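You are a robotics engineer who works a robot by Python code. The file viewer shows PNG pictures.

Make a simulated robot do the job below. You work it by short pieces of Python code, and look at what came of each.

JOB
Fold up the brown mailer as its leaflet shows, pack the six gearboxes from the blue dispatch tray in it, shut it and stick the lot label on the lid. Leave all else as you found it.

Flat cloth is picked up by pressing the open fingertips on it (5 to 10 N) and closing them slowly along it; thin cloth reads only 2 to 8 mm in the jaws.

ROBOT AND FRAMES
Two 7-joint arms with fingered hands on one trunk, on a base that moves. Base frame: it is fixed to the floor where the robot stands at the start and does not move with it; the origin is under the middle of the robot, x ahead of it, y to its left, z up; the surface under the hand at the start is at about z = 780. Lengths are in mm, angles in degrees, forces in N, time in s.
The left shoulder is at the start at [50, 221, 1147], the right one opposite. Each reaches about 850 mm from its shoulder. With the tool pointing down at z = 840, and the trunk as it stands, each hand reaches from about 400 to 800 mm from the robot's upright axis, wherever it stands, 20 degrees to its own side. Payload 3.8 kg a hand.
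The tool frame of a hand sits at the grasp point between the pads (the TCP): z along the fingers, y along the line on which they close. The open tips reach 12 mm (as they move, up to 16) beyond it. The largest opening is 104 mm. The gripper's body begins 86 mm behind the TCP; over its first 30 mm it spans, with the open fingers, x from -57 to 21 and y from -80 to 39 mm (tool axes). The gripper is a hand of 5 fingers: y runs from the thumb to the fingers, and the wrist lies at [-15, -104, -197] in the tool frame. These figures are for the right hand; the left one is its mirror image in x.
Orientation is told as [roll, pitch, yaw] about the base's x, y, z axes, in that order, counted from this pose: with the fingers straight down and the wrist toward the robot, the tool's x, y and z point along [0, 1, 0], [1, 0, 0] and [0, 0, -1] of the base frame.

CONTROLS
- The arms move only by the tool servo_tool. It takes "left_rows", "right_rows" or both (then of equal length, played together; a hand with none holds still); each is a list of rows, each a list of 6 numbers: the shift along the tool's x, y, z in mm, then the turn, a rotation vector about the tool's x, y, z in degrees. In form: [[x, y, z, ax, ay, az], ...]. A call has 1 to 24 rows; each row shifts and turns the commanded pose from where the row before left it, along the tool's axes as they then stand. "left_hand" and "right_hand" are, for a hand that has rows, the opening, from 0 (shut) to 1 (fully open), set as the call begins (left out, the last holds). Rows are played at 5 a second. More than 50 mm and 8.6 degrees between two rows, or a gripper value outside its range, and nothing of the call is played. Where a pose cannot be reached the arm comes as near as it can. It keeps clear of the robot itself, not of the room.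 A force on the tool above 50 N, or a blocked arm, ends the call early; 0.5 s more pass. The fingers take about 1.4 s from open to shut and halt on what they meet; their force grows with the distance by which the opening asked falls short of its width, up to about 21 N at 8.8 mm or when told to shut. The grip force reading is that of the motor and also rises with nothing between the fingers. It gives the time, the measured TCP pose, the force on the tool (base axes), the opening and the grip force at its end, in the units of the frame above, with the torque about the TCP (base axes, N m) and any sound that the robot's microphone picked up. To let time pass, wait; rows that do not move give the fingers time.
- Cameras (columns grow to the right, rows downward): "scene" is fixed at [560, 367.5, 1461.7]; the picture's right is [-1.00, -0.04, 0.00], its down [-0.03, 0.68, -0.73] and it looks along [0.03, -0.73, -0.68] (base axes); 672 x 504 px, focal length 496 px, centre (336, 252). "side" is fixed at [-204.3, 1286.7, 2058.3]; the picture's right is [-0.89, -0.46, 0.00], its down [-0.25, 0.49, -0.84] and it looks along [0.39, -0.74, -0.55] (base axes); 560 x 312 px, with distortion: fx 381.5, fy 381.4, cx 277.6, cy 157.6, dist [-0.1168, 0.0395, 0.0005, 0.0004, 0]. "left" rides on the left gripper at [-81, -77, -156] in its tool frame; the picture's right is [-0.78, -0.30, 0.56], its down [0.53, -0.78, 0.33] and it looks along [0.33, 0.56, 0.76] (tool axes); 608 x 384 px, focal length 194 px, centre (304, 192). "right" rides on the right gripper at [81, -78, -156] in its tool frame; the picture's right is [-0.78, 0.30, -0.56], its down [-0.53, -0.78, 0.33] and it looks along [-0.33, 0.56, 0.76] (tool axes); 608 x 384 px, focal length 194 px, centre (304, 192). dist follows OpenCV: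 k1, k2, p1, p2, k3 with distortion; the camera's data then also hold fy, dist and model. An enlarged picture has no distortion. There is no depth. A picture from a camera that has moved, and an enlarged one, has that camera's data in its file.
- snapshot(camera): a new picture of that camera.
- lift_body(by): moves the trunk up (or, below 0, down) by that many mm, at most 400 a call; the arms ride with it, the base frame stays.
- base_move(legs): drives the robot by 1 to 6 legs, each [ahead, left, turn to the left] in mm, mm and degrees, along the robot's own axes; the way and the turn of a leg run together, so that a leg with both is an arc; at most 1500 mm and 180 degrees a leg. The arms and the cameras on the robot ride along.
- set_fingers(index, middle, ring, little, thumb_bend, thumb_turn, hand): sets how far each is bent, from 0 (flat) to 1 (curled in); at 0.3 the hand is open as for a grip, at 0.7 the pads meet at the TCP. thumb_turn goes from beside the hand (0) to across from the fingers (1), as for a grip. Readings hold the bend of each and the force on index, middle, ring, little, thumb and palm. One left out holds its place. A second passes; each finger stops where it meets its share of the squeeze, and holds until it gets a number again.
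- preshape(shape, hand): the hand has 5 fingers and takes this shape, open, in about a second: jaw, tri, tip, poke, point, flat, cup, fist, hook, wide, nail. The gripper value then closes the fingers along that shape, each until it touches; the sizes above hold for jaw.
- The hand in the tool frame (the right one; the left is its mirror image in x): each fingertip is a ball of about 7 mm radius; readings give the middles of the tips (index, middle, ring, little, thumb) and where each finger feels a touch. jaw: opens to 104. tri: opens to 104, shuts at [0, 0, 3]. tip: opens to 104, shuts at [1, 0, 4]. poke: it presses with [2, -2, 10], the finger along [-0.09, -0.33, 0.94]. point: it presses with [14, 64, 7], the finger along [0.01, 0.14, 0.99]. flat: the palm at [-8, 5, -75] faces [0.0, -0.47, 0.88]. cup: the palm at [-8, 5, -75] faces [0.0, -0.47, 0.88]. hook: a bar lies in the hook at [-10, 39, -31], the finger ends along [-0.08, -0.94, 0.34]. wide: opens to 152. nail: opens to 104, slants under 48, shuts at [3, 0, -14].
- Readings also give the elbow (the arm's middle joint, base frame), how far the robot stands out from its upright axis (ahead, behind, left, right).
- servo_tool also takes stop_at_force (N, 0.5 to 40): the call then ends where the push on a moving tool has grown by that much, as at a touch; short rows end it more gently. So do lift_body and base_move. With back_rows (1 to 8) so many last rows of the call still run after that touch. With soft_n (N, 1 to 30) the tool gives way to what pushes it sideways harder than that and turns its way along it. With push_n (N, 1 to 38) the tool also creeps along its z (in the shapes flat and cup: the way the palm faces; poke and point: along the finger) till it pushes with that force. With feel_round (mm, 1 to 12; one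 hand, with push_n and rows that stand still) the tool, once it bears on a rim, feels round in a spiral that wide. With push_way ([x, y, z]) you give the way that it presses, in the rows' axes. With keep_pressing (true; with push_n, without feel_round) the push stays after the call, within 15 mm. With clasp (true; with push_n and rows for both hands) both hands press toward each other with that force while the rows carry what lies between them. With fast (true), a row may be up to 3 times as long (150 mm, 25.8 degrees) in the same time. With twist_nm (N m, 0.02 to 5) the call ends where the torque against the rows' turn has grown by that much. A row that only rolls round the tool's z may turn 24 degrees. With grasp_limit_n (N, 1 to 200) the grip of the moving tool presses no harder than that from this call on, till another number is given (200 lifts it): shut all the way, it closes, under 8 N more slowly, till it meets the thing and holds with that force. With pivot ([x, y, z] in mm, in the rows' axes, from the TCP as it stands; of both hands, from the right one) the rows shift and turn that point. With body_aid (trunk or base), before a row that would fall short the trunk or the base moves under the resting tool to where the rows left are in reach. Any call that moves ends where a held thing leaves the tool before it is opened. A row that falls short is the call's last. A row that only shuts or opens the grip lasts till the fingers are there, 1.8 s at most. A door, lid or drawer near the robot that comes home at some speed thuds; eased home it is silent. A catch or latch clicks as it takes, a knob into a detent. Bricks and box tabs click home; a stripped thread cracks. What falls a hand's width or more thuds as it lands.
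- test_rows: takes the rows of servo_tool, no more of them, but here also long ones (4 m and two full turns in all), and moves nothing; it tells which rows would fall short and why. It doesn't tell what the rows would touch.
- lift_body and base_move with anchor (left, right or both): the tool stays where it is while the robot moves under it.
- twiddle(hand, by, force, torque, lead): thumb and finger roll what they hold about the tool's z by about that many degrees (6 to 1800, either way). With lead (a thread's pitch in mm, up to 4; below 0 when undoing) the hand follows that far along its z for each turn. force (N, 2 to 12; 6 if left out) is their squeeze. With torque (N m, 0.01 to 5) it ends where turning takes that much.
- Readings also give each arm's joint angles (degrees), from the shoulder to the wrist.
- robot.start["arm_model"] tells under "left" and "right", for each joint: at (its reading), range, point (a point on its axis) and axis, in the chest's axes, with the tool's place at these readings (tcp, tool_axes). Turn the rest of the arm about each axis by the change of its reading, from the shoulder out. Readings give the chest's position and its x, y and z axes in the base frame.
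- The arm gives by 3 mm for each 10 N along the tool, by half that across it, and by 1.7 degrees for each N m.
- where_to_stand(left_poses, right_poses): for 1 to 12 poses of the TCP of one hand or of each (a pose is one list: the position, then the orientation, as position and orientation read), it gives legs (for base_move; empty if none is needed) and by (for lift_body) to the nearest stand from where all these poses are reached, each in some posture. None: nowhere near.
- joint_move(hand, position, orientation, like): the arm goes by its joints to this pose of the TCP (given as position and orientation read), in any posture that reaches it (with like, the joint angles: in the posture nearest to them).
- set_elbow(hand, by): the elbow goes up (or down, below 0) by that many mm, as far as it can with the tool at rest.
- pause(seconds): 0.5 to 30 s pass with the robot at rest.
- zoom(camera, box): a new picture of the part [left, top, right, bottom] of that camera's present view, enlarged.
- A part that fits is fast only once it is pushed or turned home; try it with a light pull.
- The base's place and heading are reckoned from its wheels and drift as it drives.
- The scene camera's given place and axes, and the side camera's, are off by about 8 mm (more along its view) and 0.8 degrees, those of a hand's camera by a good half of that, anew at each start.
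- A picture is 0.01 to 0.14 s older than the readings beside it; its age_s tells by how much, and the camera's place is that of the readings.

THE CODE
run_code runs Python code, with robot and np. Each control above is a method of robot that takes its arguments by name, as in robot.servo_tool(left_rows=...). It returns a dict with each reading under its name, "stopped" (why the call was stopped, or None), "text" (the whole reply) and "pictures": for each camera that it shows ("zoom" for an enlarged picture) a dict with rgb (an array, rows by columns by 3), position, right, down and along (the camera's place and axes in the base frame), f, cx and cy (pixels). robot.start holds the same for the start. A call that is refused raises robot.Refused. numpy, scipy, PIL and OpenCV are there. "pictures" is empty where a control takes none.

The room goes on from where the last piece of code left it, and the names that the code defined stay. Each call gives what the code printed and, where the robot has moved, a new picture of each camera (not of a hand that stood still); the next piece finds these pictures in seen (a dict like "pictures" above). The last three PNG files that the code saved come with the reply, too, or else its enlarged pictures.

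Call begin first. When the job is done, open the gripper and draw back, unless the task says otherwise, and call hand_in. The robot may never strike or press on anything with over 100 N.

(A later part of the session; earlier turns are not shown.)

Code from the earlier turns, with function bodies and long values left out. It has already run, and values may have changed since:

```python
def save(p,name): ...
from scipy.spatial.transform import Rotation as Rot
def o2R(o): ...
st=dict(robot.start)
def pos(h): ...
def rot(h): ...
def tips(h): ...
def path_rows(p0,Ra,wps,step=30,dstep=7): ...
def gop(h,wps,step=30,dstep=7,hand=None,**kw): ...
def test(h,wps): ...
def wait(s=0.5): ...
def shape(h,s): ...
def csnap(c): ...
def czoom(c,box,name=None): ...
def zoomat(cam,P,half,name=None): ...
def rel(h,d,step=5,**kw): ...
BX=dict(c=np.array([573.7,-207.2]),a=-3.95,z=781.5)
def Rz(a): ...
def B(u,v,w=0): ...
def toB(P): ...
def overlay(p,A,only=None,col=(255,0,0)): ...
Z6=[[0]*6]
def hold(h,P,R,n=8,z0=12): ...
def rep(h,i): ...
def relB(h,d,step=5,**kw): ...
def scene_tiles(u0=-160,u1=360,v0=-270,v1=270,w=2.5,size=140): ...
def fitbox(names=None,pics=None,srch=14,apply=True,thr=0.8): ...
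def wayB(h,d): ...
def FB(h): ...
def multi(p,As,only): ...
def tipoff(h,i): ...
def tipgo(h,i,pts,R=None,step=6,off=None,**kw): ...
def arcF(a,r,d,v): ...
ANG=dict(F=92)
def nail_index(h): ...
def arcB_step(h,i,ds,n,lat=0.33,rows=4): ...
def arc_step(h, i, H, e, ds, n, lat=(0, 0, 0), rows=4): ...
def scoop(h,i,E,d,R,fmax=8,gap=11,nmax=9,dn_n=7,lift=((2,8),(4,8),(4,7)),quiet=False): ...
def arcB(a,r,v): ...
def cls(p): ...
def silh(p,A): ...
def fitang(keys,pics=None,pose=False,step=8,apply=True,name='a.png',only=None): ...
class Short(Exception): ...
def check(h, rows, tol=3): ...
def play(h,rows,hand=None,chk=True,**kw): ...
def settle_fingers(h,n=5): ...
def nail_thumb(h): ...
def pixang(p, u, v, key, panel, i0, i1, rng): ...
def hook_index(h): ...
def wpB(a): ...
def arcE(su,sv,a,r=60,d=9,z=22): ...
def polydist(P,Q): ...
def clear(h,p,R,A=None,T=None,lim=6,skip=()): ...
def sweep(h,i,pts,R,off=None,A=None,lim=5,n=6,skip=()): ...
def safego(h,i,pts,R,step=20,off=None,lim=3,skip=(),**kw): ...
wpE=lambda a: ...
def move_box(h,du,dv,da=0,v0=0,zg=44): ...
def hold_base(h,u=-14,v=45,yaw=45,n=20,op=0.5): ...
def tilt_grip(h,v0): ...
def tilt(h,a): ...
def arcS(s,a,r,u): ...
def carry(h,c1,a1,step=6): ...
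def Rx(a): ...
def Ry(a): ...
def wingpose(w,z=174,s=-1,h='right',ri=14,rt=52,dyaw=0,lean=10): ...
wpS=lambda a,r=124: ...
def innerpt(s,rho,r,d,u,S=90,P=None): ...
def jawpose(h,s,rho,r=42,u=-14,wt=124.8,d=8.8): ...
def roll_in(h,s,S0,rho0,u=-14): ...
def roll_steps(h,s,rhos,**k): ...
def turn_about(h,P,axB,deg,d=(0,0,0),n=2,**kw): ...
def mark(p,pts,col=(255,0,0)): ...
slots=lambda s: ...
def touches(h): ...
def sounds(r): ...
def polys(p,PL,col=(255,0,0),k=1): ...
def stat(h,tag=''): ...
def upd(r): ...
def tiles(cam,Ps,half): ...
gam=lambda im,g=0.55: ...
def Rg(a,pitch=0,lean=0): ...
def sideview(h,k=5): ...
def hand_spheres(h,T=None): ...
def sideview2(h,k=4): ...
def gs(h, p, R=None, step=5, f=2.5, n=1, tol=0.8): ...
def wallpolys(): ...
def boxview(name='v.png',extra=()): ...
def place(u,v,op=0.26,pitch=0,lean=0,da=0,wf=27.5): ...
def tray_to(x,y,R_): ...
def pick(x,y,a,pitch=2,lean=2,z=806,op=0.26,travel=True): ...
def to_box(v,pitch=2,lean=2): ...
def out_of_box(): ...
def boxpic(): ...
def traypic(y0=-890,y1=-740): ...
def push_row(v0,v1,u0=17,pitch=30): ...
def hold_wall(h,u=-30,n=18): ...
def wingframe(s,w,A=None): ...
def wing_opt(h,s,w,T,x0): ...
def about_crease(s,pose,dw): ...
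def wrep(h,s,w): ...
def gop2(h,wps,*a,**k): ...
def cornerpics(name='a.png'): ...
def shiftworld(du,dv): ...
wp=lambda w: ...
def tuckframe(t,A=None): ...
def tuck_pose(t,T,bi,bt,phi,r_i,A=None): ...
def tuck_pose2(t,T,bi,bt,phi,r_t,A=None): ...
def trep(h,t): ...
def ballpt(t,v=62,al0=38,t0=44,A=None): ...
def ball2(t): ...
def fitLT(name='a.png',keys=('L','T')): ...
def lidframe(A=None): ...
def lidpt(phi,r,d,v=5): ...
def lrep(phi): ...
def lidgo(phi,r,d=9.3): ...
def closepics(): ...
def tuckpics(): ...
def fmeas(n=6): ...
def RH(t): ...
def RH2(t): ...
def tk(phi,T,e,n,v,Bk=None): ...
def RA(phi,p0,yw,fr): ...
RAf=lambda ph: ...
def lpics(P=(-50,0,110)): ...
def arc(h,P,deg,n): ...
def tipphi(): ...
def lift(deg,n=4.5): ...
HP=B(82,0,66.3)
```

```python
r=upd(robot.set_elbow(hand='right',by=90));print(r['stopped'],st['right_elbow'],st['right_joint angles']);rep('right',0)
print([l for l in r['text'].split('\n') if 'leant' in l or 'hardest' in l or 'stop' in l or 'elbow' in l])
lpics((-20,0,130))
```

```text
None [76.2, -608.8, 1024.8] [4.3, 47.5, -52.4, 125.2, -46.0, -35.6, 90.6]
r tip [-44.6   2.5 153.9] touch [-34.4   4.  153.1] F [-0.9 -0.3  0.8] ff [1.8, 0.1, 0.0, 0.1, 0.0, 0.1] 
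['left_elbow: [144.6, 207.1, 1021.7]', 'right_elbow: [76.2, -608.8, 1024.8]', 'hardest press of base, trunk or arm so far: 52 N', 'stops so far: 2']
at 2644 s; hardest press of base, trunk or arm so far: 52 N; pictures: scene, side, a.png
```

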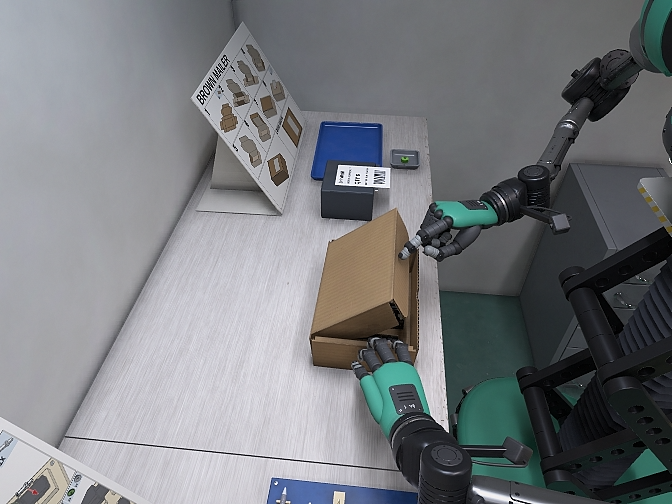

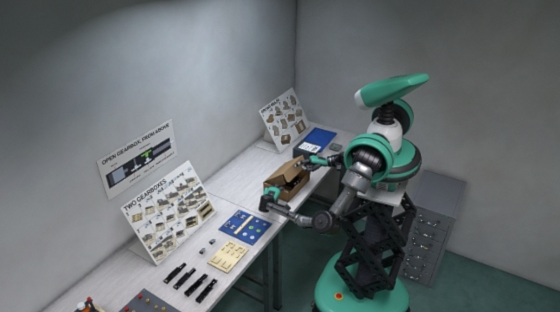

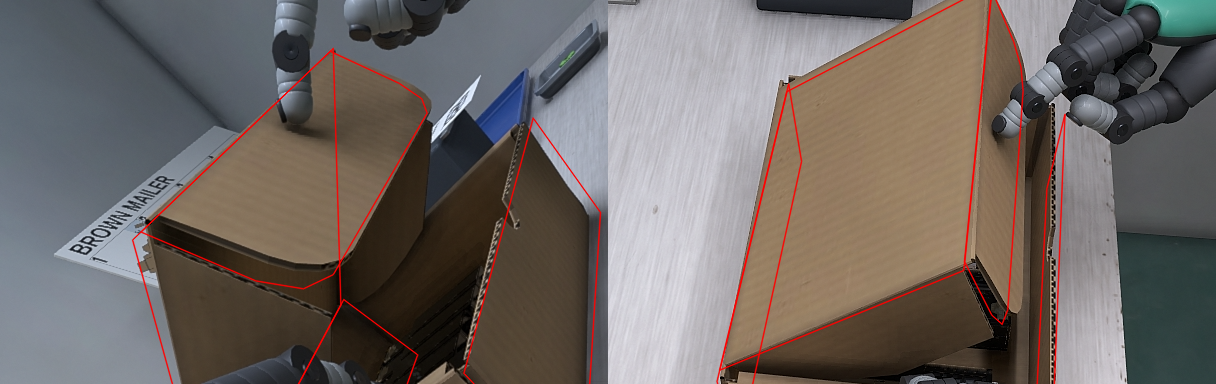

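```python
r=play('left',Z6*8,push_n=15,push_way=wayB('left',[0,0,-1]),keep_pressing=True);rep('left',0);rep('left',1);rep('right',0);print(r['stopped'],st['left_elbow'],st['left_fingertips'])
A=fitang(['B','L','T'],[zoomat('scene',B(20,0,90),130),zoomat('left',B(-20,0,90),130),zoomat('right',B(-50,0,90),150)],pose=True,step=3,apply=True,name='b.png')
print(180-ANG['B']-ANG['L'])
save(np.vstack([np.hstack([polys(zoomat('left',B(-45,110,62),50),wallpolys()),polys(zoomat('scene',B(0,110,52),70),wallpolys())[60:444,32:640]]),np.hstack([polys(zoomat('right',B(-60,0,52),130),wallpolys()),polys(zoomat('scene',B(0,-110,72),70),wallpolys())[60:444,32:640]])]),'a.png')
```

```text
l tip [-46.2 109.5  72.3] touch [-45.4 110.3  68.6] F [-0.6  2.  14. ] ff [5.2, 9.4, 0.1, 0.1, 0.1, 0.0] 
l tip [-10.1 115.1  69.9] touch [-10.3 110.   66.9] F [-0.6  2.  14. ] ff [5.2, 9.4, 0.1, 0.1, 0.1, 0.0] 
r tip [-44.1   4.  154.7] touch [-35.3   3.9 152.6] F [-1.5  0.2  0.5] ff [0.8, 0.0, 0.0, 0.1, 0.0, 0.0] 
None [144.8, 202.4, 1013.2] [[-24.1, 74.6, -8.8], [11.2, 78.2, 0.3], [27.8, 60.7, -0.8], [41.7, 45.5, -13.4], [-2.4, -28.0, 3.5]]
fitang {'B': 86.5, 'L': 54.1, 'T': 102.0} [ 523.1 -213.8] -5.17 cost 4427
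39.37500000000002
at 2646 s; hardest press of base, trunk or arm so far: 52 N; pictures: scene, left, side, b.png, a.png
```

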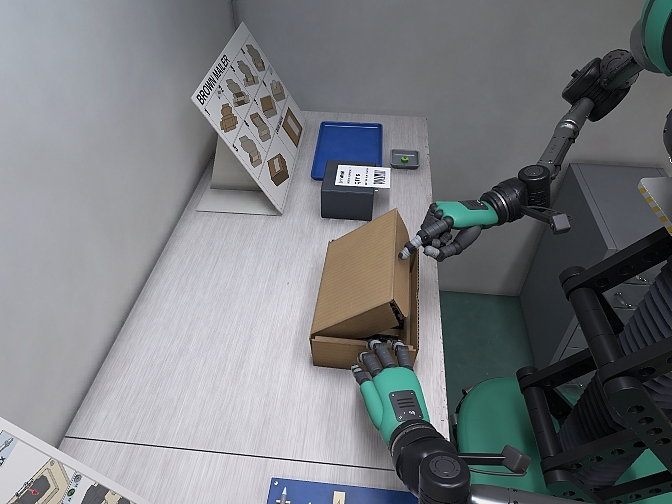

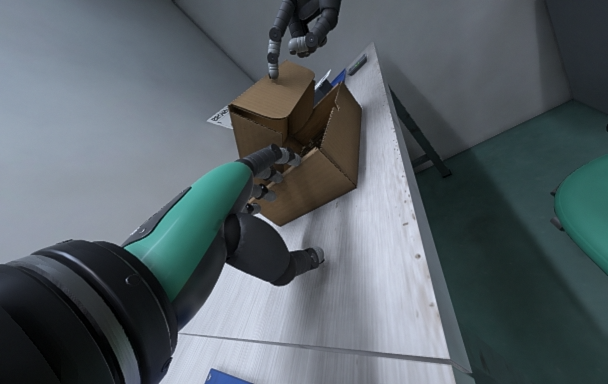

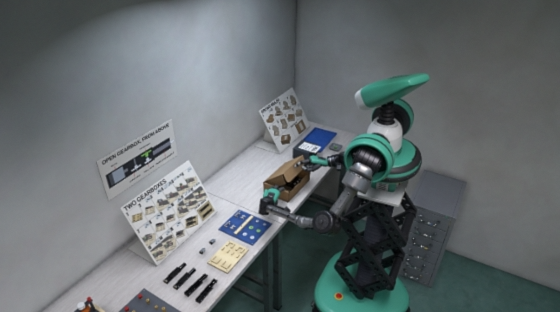

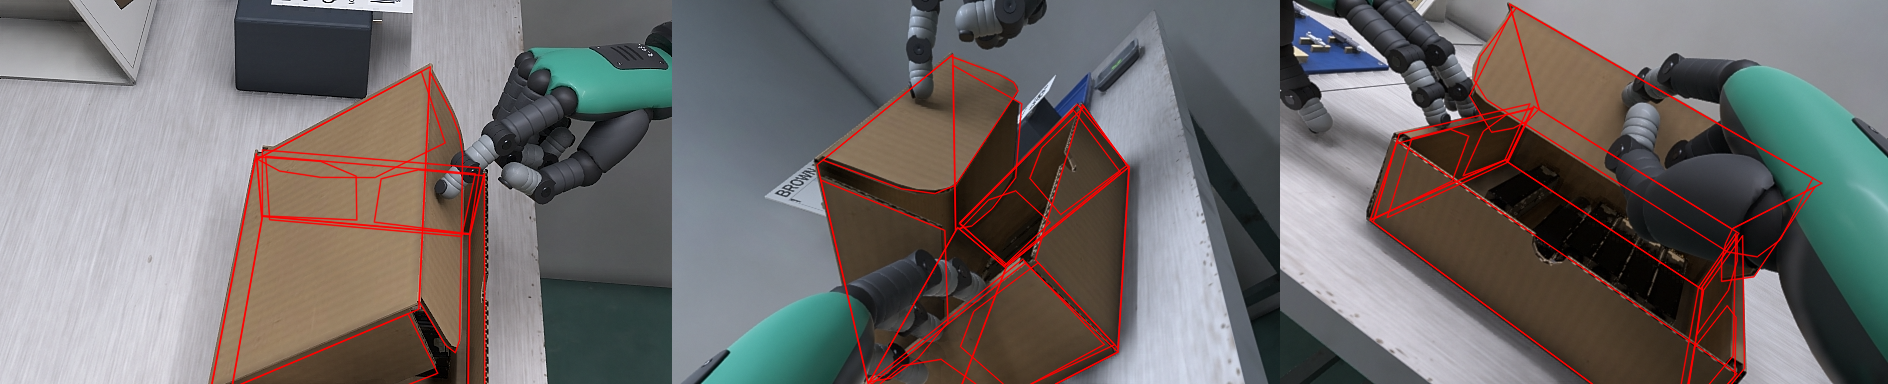

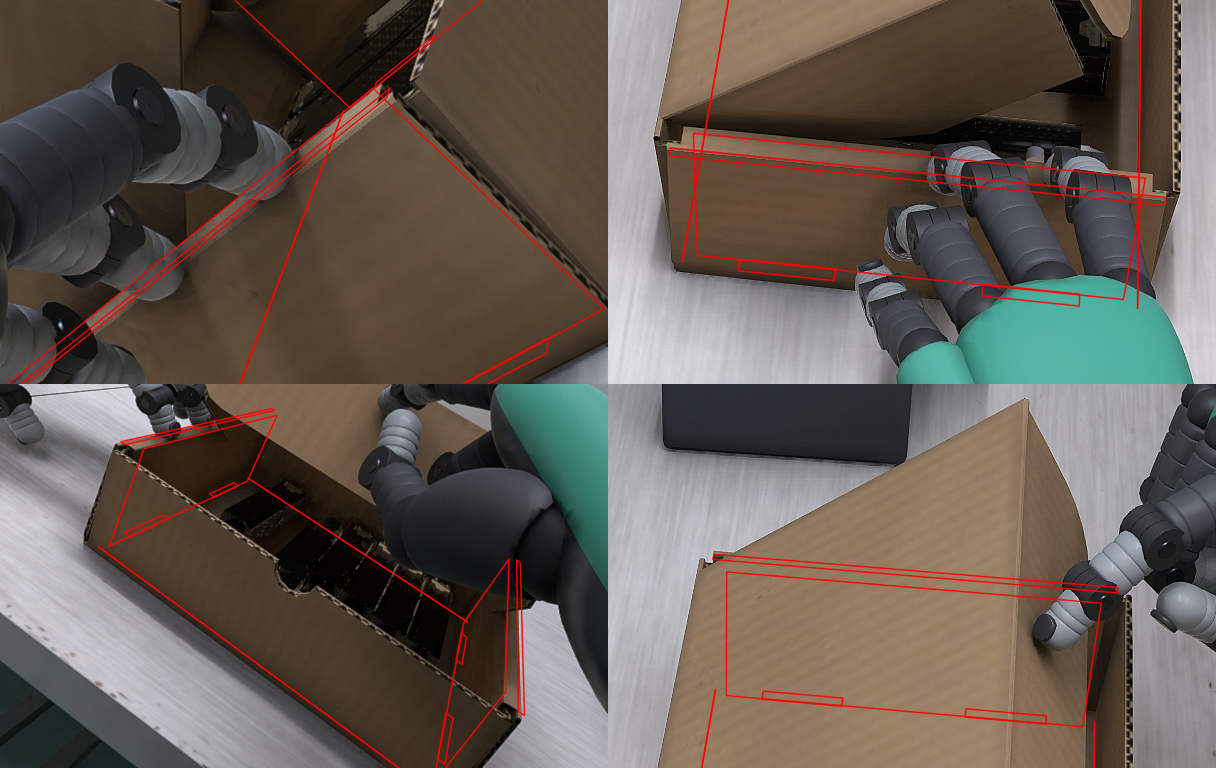

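```python
print(toB(tips('left')).round(0).tolist())
HP=B(82,0,66.3)
def tipphi():
    q=toB(tips('right')[0]);d=q[[0,2]]-[82,66.3];return float(np.degrees(np.arctan2(d[1],-d[0]))),float(np.linalg.norm(d))
def leant(): return [l for l in st['text'].split('\n') if 'leant' in l]
def liftstep(deg,N=3.5):
    for k in range(4):
        f=st['right_finger forces'][0]
        if f>N-1.0: break
        a=np.radians(tipphi()[0]);relB('right',np.array([np.cos(a),0,-np.sin(a)])*1.2,2,stop_at_force=6)
    f=st['right_finger forces'][0];a=np.radians(tipphi()[0]+deg)
    d=np.array([np.cos(a),0,-np.sin(a)])*np.clip((N-f)*0.4,-1.5,1)
    r=turn_about('right',HP,[0,1,0],deg,d=d,n=3)
    print(np.round(tipphi(),1),f,st['right_finger forces'][0],st['right_elbow'],st['left_finger forces'][:2],r['stopped'],leant())
    return not r['stopped'] and not leant()
for i in range(5):
    if not liftstep(3): break
ANG['L']-=15;lpics((0,0,150))
```

```text
[[-47.0, 112.0, 72.0], [-11.0, 116.0, 70.0], [1.0, 137.0, 64.0], [7.0, 160.0, 70.0], [-47.0, 201.0, 16.0]]
[ 36.5 157.1] 4.0 3.7 [89.9, -613.7, 1027.7] [5.1, 9.0] None []
[ 39.6 157.2] 3.7 2.9 [100.8, -617.5, 1039.8] [5.8, 9.7] None []
[ 43.7 157.1] 2.9 2.6 [114.0, -623.1, 1046.3] [5.7, 9.8] None []
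[ 45.3 155.7] 2.6 5.6 [122.9, -622.4, 1047.5] [5.5, 9.7] None []
[ 49.7 156.3] 5.6 4.2 [132.1, -622.4, 1055.5] [5.2, 9.8] None []
at 2653 s; hardest press of base, trunk or arm so far: 52 N; pictures: scene, right, side, a.png
```

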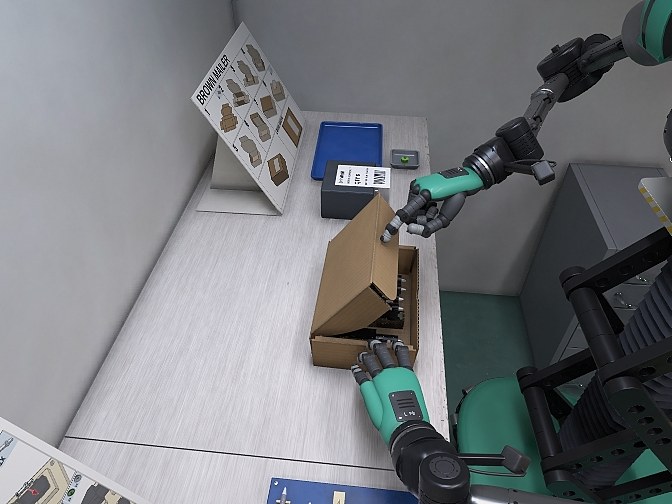

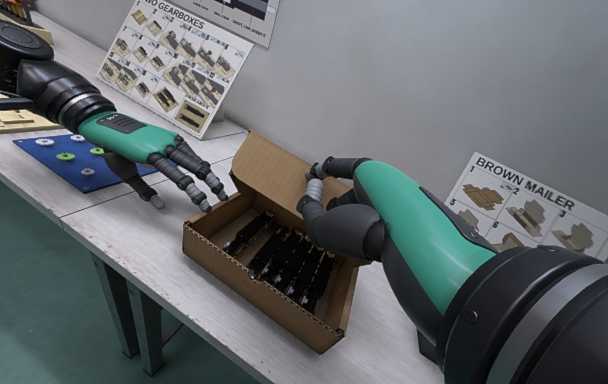

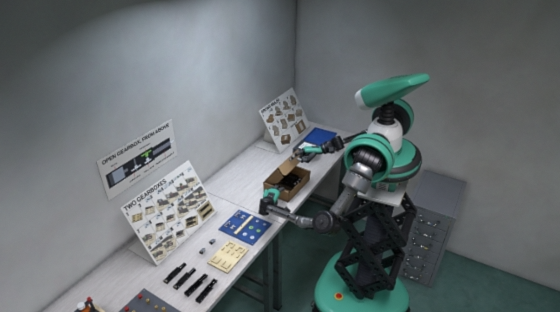

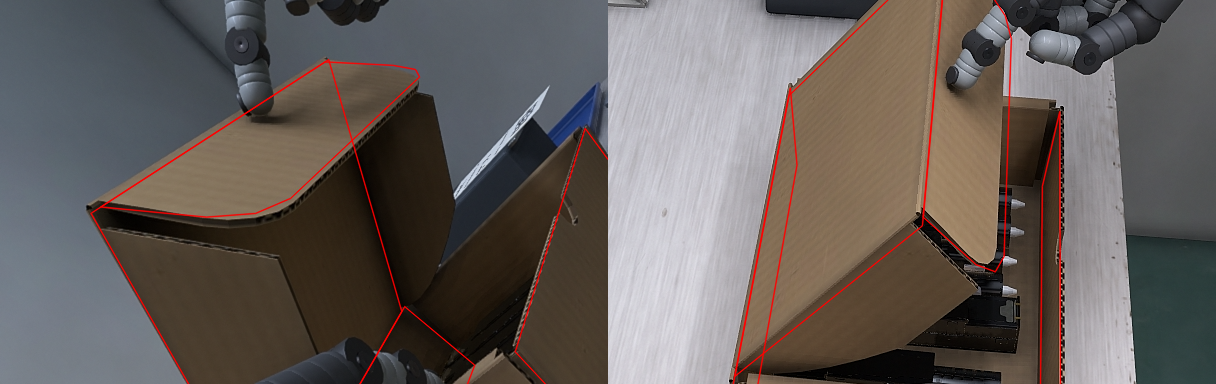

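```python
for i in range(5):
    if not liftstep(3,3.2): break
wait(20);rep('right',0);print(tipphi(),toB(tips('left')).round(0).tolist(),st['left_finger forces'])
ANG['L']-=15;lpics((0,0,150))
```

```text
[ 51.6 157.1] 4.2 3.7 [144.8, -627.7, 1059.9] [5.5, 9.7] None []
[ 55.  156.9] 3.7 5.0 [156.6, -629.6, 1068.9] [5.6, 9.7] None []
[ 57.  157.3] 5.0 1.6 [168.5, -625.2, 1076.1] [5.5, 9.9] None []
[ 61.1 156.4] 3.4 3.0 [178.7, -623.4, 1080.1] [5.6, 9.8] None []
[ 63.5 155.6] 3.0 4.5 [186.4, -625.2, 1085.6] [5.7, 9.7] None []
r tip [ 13.9   2.2 206.9] touch [ 20.3   3.7 202.2] F [-3.3  0.4  5. ] ff [4.3, 0.0, 0.0, 0.0, 0.1, 0.1] 
(64.16356649642545, 156.18765216826515) [[-47.0, 112.0, 72.0], [-10.0, 116.0, 70.0], [1.0, 137.0, 64.0], [7.0, 160.0, 70.0], [-47.0, 201.0, 15.0]] [5.6, 9.7, 0.1, 0.0, 0.0, 0.1]
at 2679 s; hardest press of base, trunk or arm so far: 52 N; pictures: scene, right, side, a.png
```

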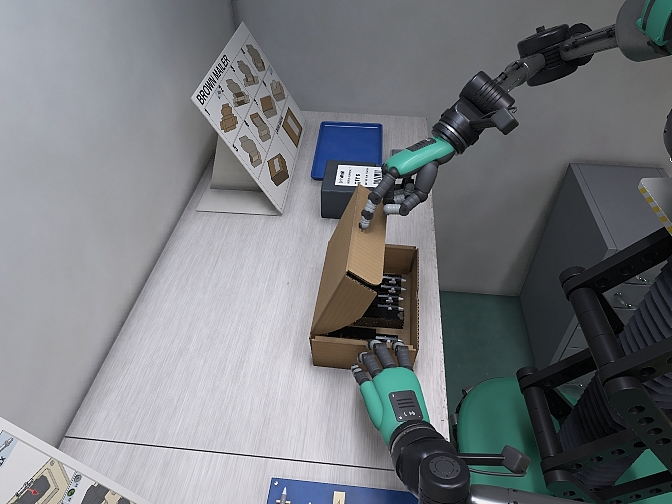

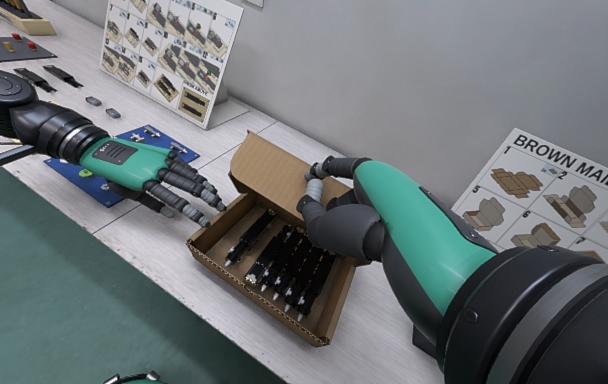

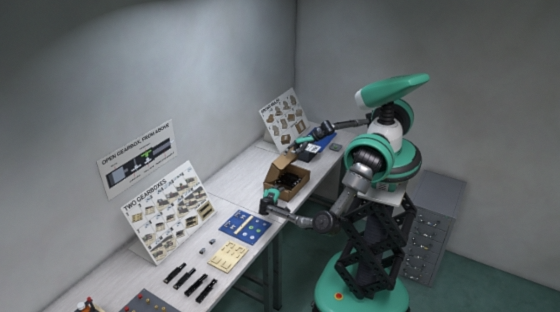

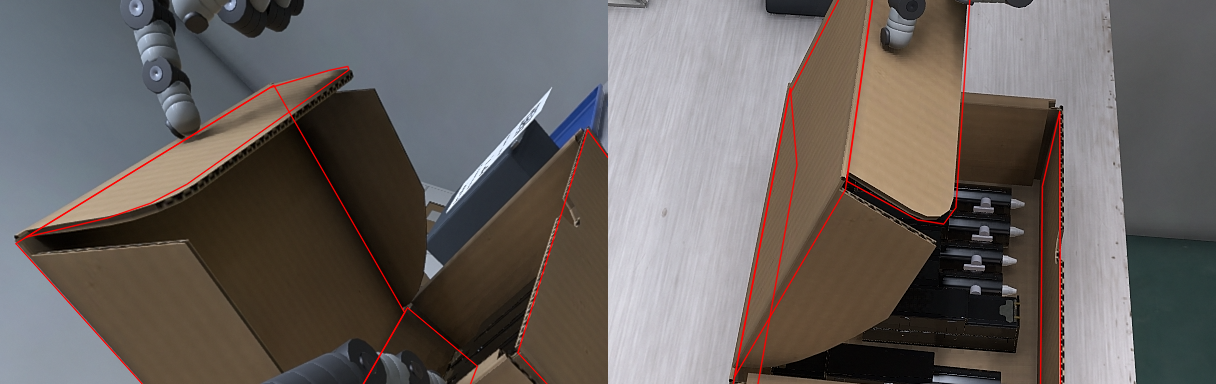

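```python
r=turn_about('right',HP,[0,1,0],-14,d=(-0.8,0,1),n=10);rep('right',0)
a=np.radians(tipphi()[0]);n_=np.array([-np.cos(a),0,np.sin(a)])
relB('right',n_*8,1.5);relB('right',n_*35+[-25,0,0],8)
ANG.update(B=89,L=180-89-48,T=100)
A=fitang(['B','L','T'],[zoomat('scene',B(20,0,90),130),zoomat('left',B(-20,0,110),130),zoomat('right',B(-30,0,110),150)],pose=True,step=3,apply=True,name='b.png')
print(180-ANG['B']-ANG['L'],st['right_elbow'],st['right_joint angles']);lpics((-20,0,140))
print({k:[j['range'] for j in v['joints']] if isinstance(v,dict) and 'joints' in v else v for k,v in robot.start['arm_model'].items()} if 0 else str(robot.start['arm_model']['right'])[:1500])
```

```text
r tip [-19.8   4.3 185.3] touch [-10.6   5.7 182.5] F [-1.9 -0.7  1.2] ff [2.0, 0.0, 0.0, 0.0, 0.0, 0.0] 
fitang {'B': 87.5, 'L': 36.7, 'T': 100.0} [ 523.9 -216.4] -5.17 cost 4098
55.800000000000004 [124.4, -639.8, 1068.7] [20.2, 56.2, -55.0, 143.1, -4.2, -54.4, 77.1]
{'at': [56.18, 131.59, -39.89, 132.05, 111.28, -47.44, 14.53], 'range': [[-66.0, 170.0], [-23.0, 147.0], [-147.0, 147.0], [2.0, 144.0], [-164.0, 164.0], [-115.0, 115.0], [-172.0, 172.0]], 'point': [[39.7, -151.9, 0.3], [39.7, -221.0, 0.3], [-8.6, -286.5, 32.6], [-96.9, -451.9, 119.1], [10.4, -457.4, 137.5], [229.5, -416.2, 143.7], [268.5, -416.2, 104.9]], 'axis': [[0.0, -1.0, 0.0001], [-0.5564, -0.0001, -0.8309], [-0.5516, -0.7478, 0.3694], [-0.12, 0.5095, 0.8521], [0.9824, 0.1847, 0.0279], [0.177, -0.968, 0.1777], [0.7085, 0.0, -0.7057]], 'slides': [False, False, False, False, False, False, False], 'tcp': [360.7, -401.2, -36.8], 'tool_axes': [[0.0, 1.0, 0.0], [0.99, 0.0, 0.1411], [0.1411, 0.0, -0.99]]}
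at 2685 s; hardest press of base, trunk or arm so far: 52 N; pictures: scene, right, side, b.png, a.png
```

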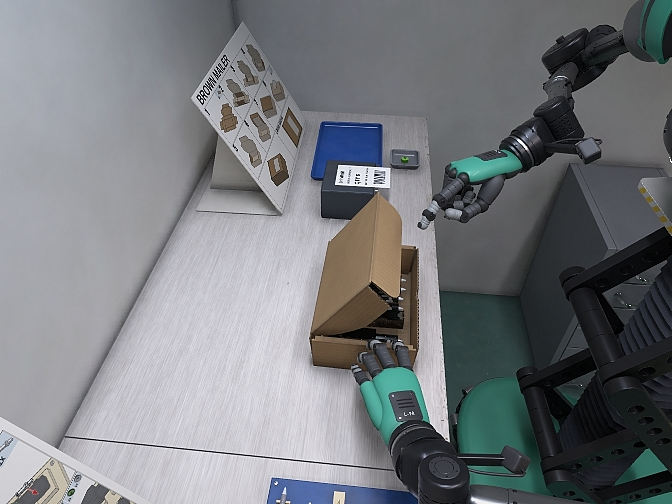

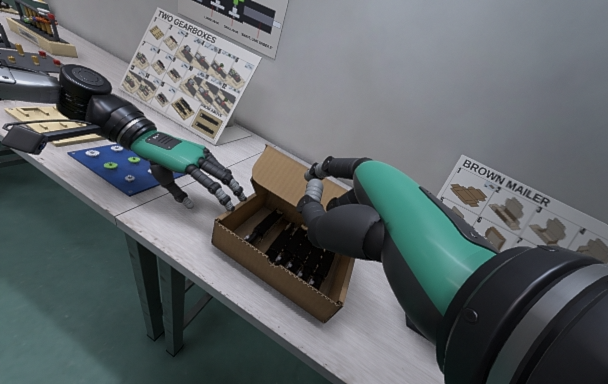

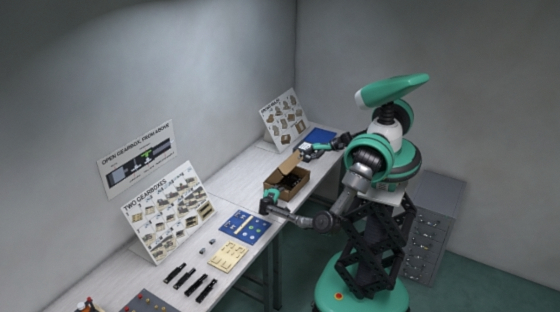

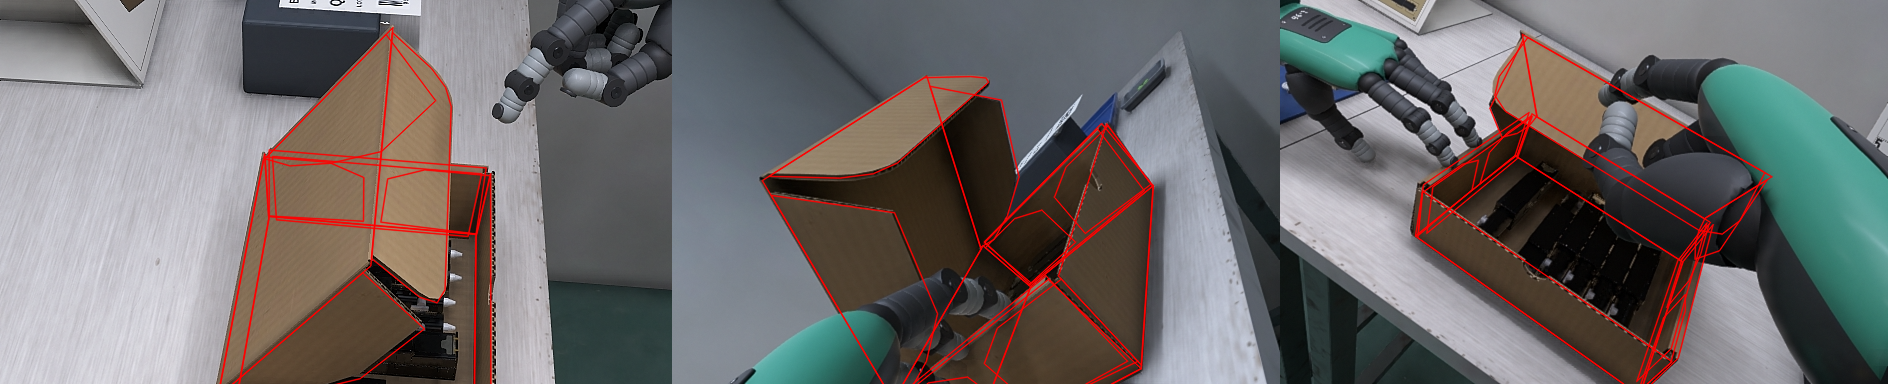

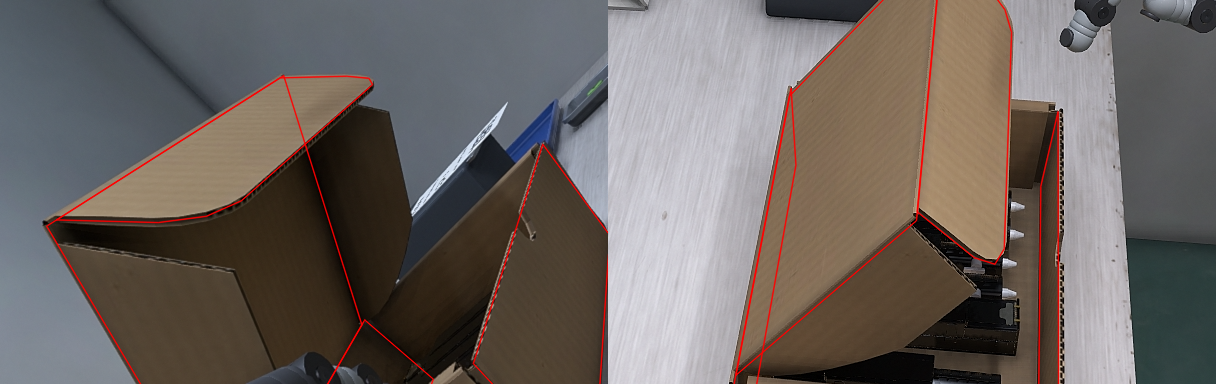

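```python
relB('right',[-10,-10,-10],8)
shape('right','jaw');play('right',Z6*6,hand=0.35);wait(0.5)
TJ=np.array(st['right_fingertips']);print(TJ)
PH=180-ANG['B']-ANG['L']
def wr(T,al,e0,v,yw=12,back=0,phi=None):
    phi=PH if phi is None else phi
    pit=-90-(T-phi)+al
    R=Rz(BX['a'])@Ry(pit+90)@o2R([0,-90,yw])
    P=B(*tk(phi,T,e0,0,v));z=Rz(BX['a'])@Ry(pit+90)@np.array([1.,0,0])
    return P-R@np.array([0,0,3.5])-z*back,R
for yw in (5,15,25):
    W=[wr(100,38,38,-15,yw,70),wr(100,38,38,-15,yw,35),wr(100,38,38,-15,yw)]+[wr(T,38,38,-15,yw) for T in (80,60,40)]
    print(yw,test('right',W)[:200].replace('\n',' '))
    print('   ',[clear('right',*wr(100,38,38,-15,yw,b),lim=5) for b in (45,30,15,0)])
save(csnap('right')['rgb'],'a.png')
```

```text
[[  6.4  25.5   3.4]
 [-10.8  25.6   4.5]
 [-28.   25.8  -0.5]
 [-43.5  28.6 -12.1]
 [  0.7 -26.4   2.5]]
5 every row is in reach right fingertips at the last pose, as now bent (base frame): [[501.0, -224.0, 996.0], [501.0, -241.0, 996.0], [498.0, -258.0, 998.0], [492.0, -274.0, 1008.0], [459.0, -227.0, 967
    ['', '', 'thumb_tip/T:5', '']
15 every row is in reach right fingertips at the last pose, as now bent (base frame): [[500.0, -224.0, 997.0], [502.0, -241.0, 994.0], [501.0, -258.0, 994.0], [496.0, -275.0, 1001.0], [459.0, -227.0, 967
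    ['', '', 'thumb_tip/T:5', '']
25 every row is in reach right fingertips at the last pose, as now bent (base frame): [[500.0, -224.0, 998.0], [504.0, -240.0, 993.0], [504.0, -258.0, 990.0], [501.0, -276.0, 995.0], [459.0, -227.0, 967.
    ['', '', 'thumb_tip/T:5', '']
at 2691 s; hardest press of base, trunk or arm so far: 52 N; pictures: scene, right, side, a.png
```

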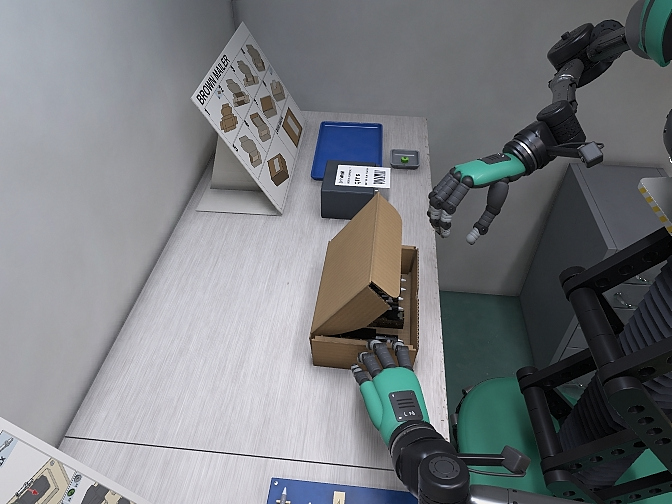

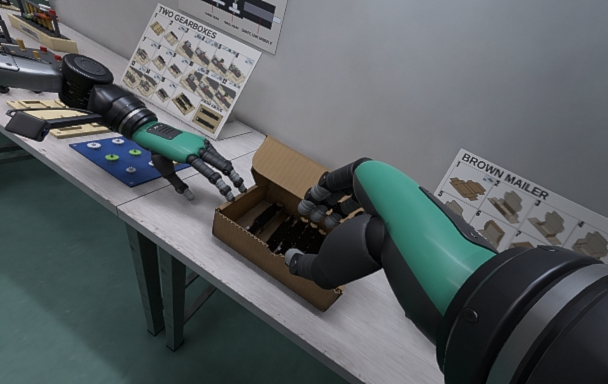

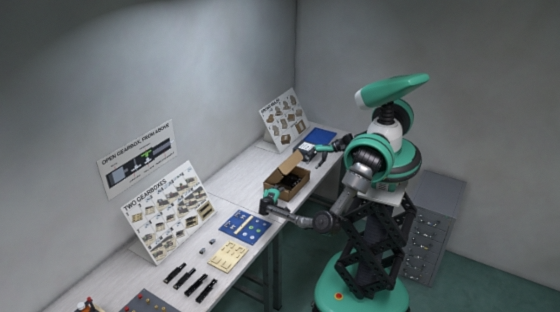

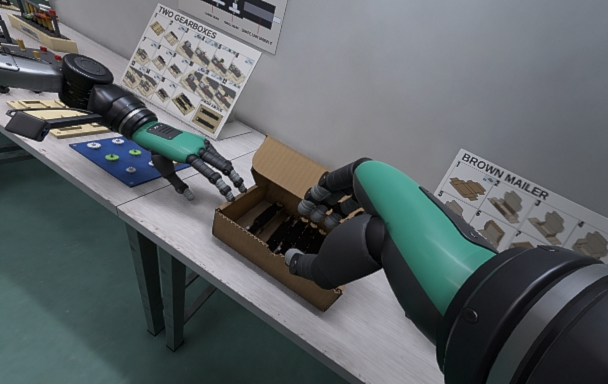

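```python
W=[wr(100,35,38,-15,12,70),wr(100,35,38,-15,12,40)]
p0,R0_=pos('right'),rot('right')
print([clear('right',p0+(W[0][0]-p0)*t,R0_@Rot.from_rotvec(Rot.from_matrix(R0_.T@W[0][1]).as_rotvec()*t).as_matrix(),lim=10) for t in (0.25,0.5,0.75,1)])
for t in (0.33,0.66,1):
    r=gop('right',[(p0+(W[0][0]-p0)*t,R0_@Rot.from_rotvec(Rot.from_matrix(R0_.T@W[0][1]).as_rotvec()*t).as_matrix())],15,5)
    print(st['right_elbow'],st['right_joint angles'],leant())
    if r['stopped']: break
else:
    gs('right',W[1][0],W[1][1],step=6,f=2,n=1)
    print(gs('right',*wr(100,35,38,-15,12,0),step=4,f=2,n=2))
print(toB(tips('right')).round(0).tolist(),st['right_elbow'],st['left_finger forces'])
lpics((-20,0,150))
```

```text
['', '', '', '']
[65.1, -617.2, 1033.5] [0.9, 50.2, -57.7, 134.6, -64.6, -49.3, 99.2] []
[67.0, -575.8, 995.8] [2.4, 39.5, -64.1, 113.8, -106.0, -61.9, 120.7] []
[99.2, -504.7, 964.5] [10.5, 24.7, -68.0, 83.8, -128.8, -86.1, 131.3] []
True
[[-38.0, -10.0, 188.0], [-33.0, -26.0, 188.0], [-34.0, -44.0, 188.0], [-43.0, -62.0, 190.0], [-29.0, -16.0, 136.0]] [136.4, -495.7, 969.9] [5.9, 9.7, 0.1, 0.1, 0.0, 0.1]
at 2702 s; hardest press of base, trunk or arm so far: 52 N; pictures: scene, right, side, a.png
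```

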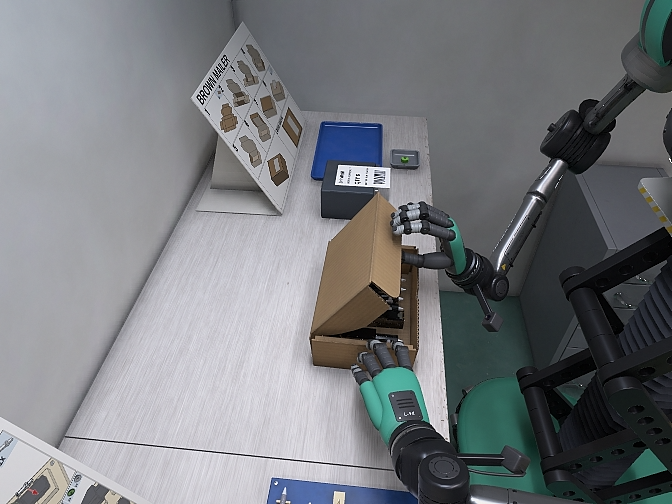

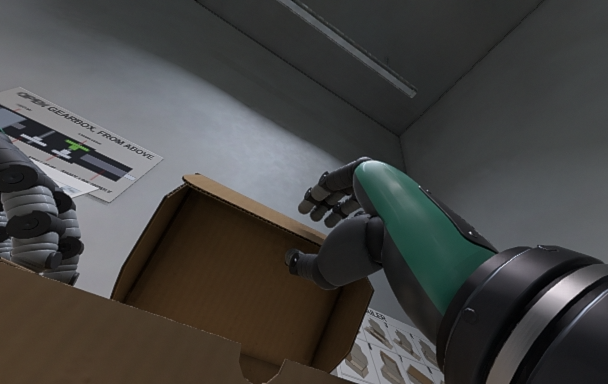

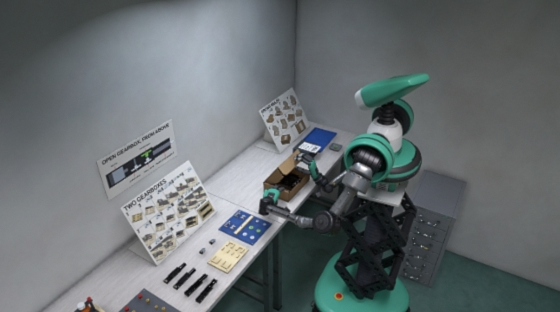

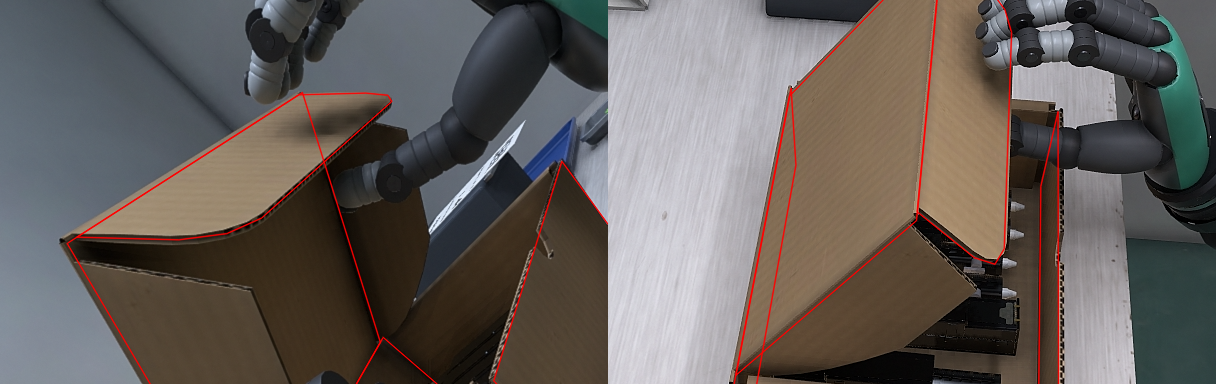

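```python
for o in (0.2,0.1):
    play('right',Z6*4,hand=o);print(st['right_finger forces'],st['right_width'],np.round(FB('right'),1))
play('right',Z6*8,hand=0.0,grasp_limit_n=14);wait(0.5);print(st['right_finger forces'],st['right_width'],np.round(FB('right'),1),toB(tips('right')).round(0).tolist(),st['right_touch'])
def fitT(): 
    A=fitang(['B','L','T'],[zoomat('scene',B(20,0,110),130),zoomat('left',B(-20,0,130),130)],pose=False,step=4,apply=True,name=None);print('phi',180-ANG['B']-ANG['L']);lpics((-20,0,160))
fitT()
```

```text
[0.0, 0.0, 0.1, 0.0, 0.0, 0.0] 19.9 [ 0.   0.1 -0.1]
[0.6, 1.9, 0.6, 0.0, 1.0, 0.1] 10.5 [-0.9 -0.3  1.2]
[6.1, 4.8, 2.8, 0.0, 9.3, 0.0] 8.6 [-2.5  0.5  3.8] [[-36.0, -11.0, 172.0], [-32.0, -28.0, 177.0], [-32.0, -44.0, 175.0], [-40.0, -62.0, 171.0], [-34.0, -17.0, 157.0]] [[5.4, 4.2, 4.9], [-14.9, 8.7, 10.7], [-29.8, 7.8, 4.8], None, [0.6, -3.7, -5.9]]
fitang {'B': 87.5, 'L': 36.4, 'T': 93.0} [ 523.9 -216.4] -5.17 cost 3195
phi 56.050000000000004
at 2709 s; hardest press of base, trunk or arm so far: 52 N; pictures: scene, right, side, a.png
```

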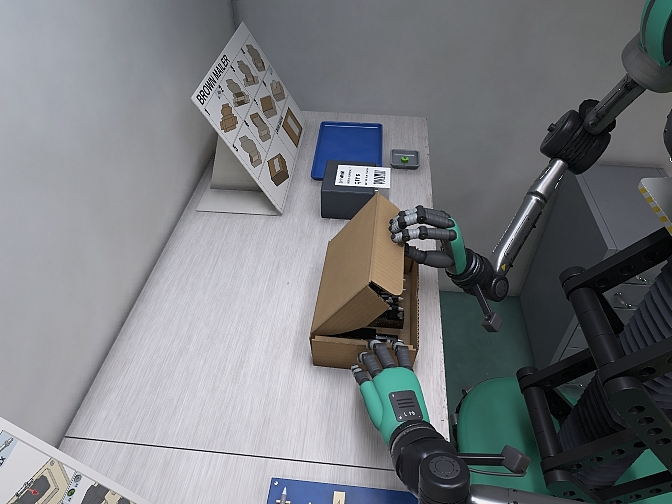

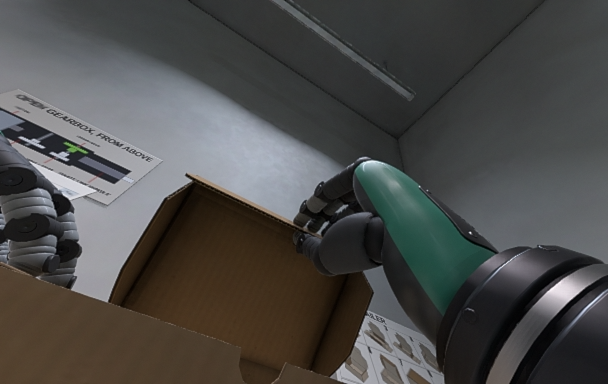

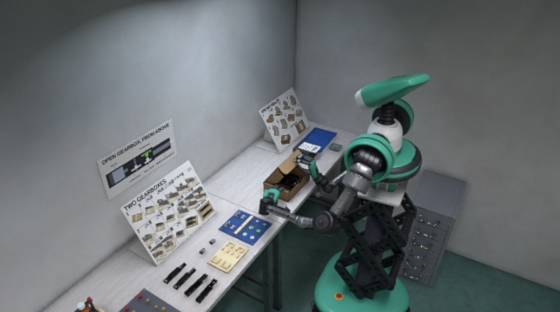

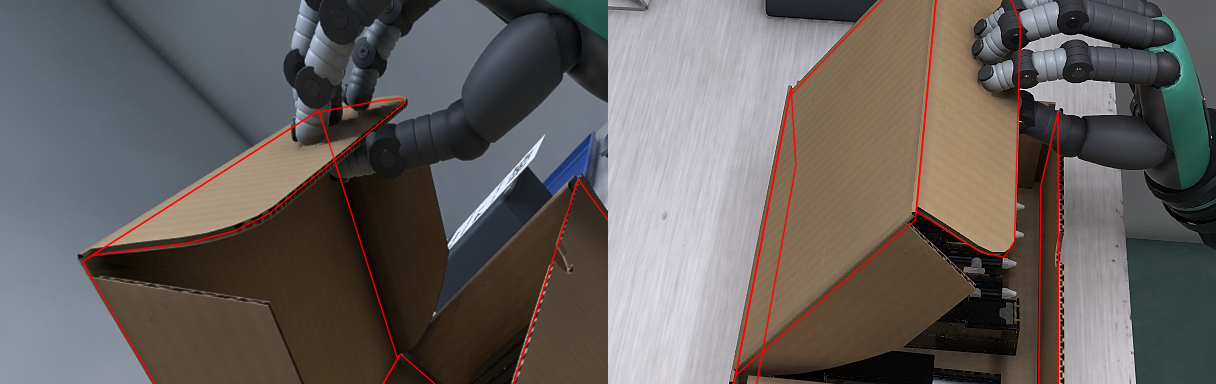

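```python
CP=B(*tk(PH,90,0,0,0));dl=np.array([-np.cos(np.radians(PH)),0,np.sin(np.radians(PH))])
def unf(deg):
    global CP
    F=FB('right');d=dl*np.clip((F@dl)*0.4,-1.5,1.5);CP=CP+Rz(BX['a'])@d
    r=turn_about('right',CP,[0,1,0],deg,d=d,n=max(2,int(abs(deg)/2)),stop_at_force=8);wait(0.5)
    print(np.round(FB('right'),1),st['right_finger forces'],st['right_width'],st['right_elbow'],st['left_finger forces'][:2],r['stopped'],leant());return not r['stopped']
for i in range(4):
    if not unf(7): break
ANG['T']=70;fitT()
```

```text
[-1.4 -1.   2.7] [5.2, 5.0, 1.9, 0.0, 8.8, 0.0] 8.1 [123.5, -512.8, 972.4] [5.7, 9.5] None []
[-1.  -0.5  2. ] [5.1, 4.6, 1.6, 0.1, 8.8, 0.0] 8.4 [108.0, -526.8, 974.4] [5.9, 9.4] None []
[-0.1 -0.4  1.9] [4.4, 4.2, 1.2, 0.0, 8.3, 0.0] 7.6 [96.5, -536.6, 978.4] [5.8, 9.5] None []
[-1.1  0.9  2.2] [4.2, 5.1, 1.2, 0.0, 8.4, 0.1] 7.5 [85.1, -541.2, 981.3] [5.9, 9.3] None []
fitang {'B': 87.2, 'L': 37.8, 'T': 60.8} [ 523.9 -216.4] -5.17 cost 3659
phi 54.95
at 2715 s; hardest press of base, trunk or arm so far: 52 N; pictures: scene, right, side, a.png
```

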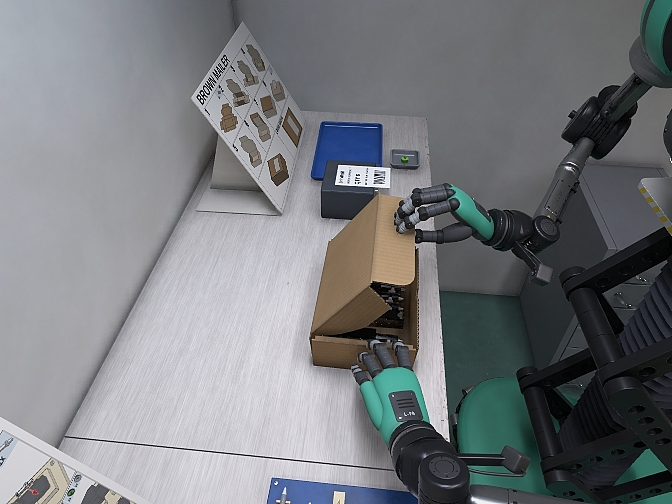

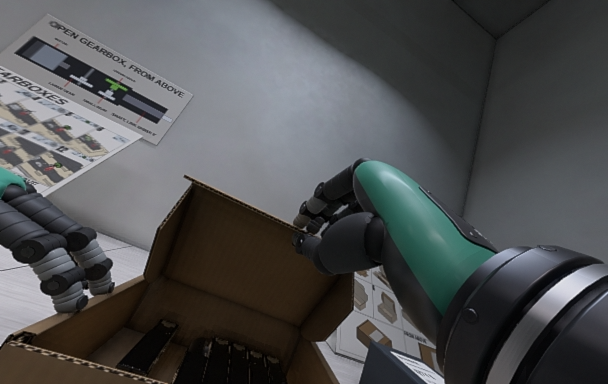

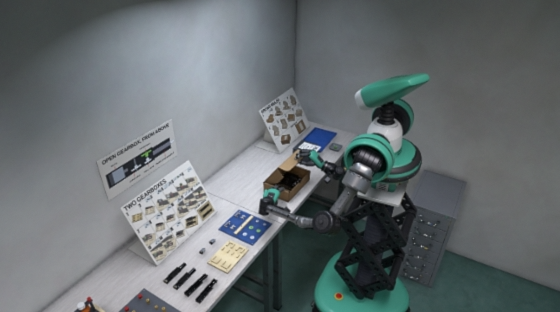

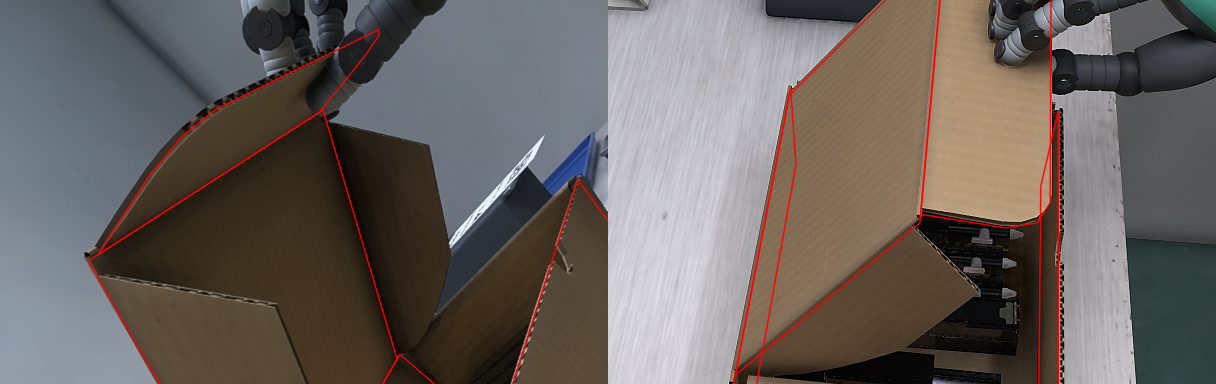

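```python
unf(6);unf(5);ANG['T']=50;fitT();wait(20);print(st['right_torque'],FB('right'))
r=turn_about('right',CP,[0,1,0],-14,n=7,stop_at_force=8)
play('right',Z6*6,hand=0.35);wait(0.5);print(st['right_finger forces'])
rel('right',-rot('right')[:,2]*45,8,stop_at_force=3)
ANG['T']=66;fitT();print(st['right_elbow'])
```

```text
[ 0.2 -0.1  0.4] [4.3, 4.2, 1.4, 0.0, 8.9, 0.0] 7.8 [77.0, -539.3, 977.4] [5.8, 9.5] None []
[-1.1 -0.3  2.2] [4.3, 6.6, 1.5, 0.1, 9.9, 0.0] 7.5 [73.1, -539.6, 975.8] [5.8, 9.4] None []
fitang {'B': 87.2, 'L': 37.8, 'T': 48.8} [ 523.9 -216.4] -5.17 cost 3567
phi 54.95
[-0.1, -0.12, -0.01] [-1.2 -0.7  2.6]
[0.0, 0.0, 0.1, 0.0, 0.1, 0.1]
fitang {'B': 87.2, 'L': 37.0, 'T': 64.8} [ 523.9 -216.4] -5.17 cost 2629
phi 55.7
[63.9, -554.7, 982.7]
at 2746 s; hardest press of base, trunk or arm so far: 52 N; pictures: scene, right, side, a.png
```

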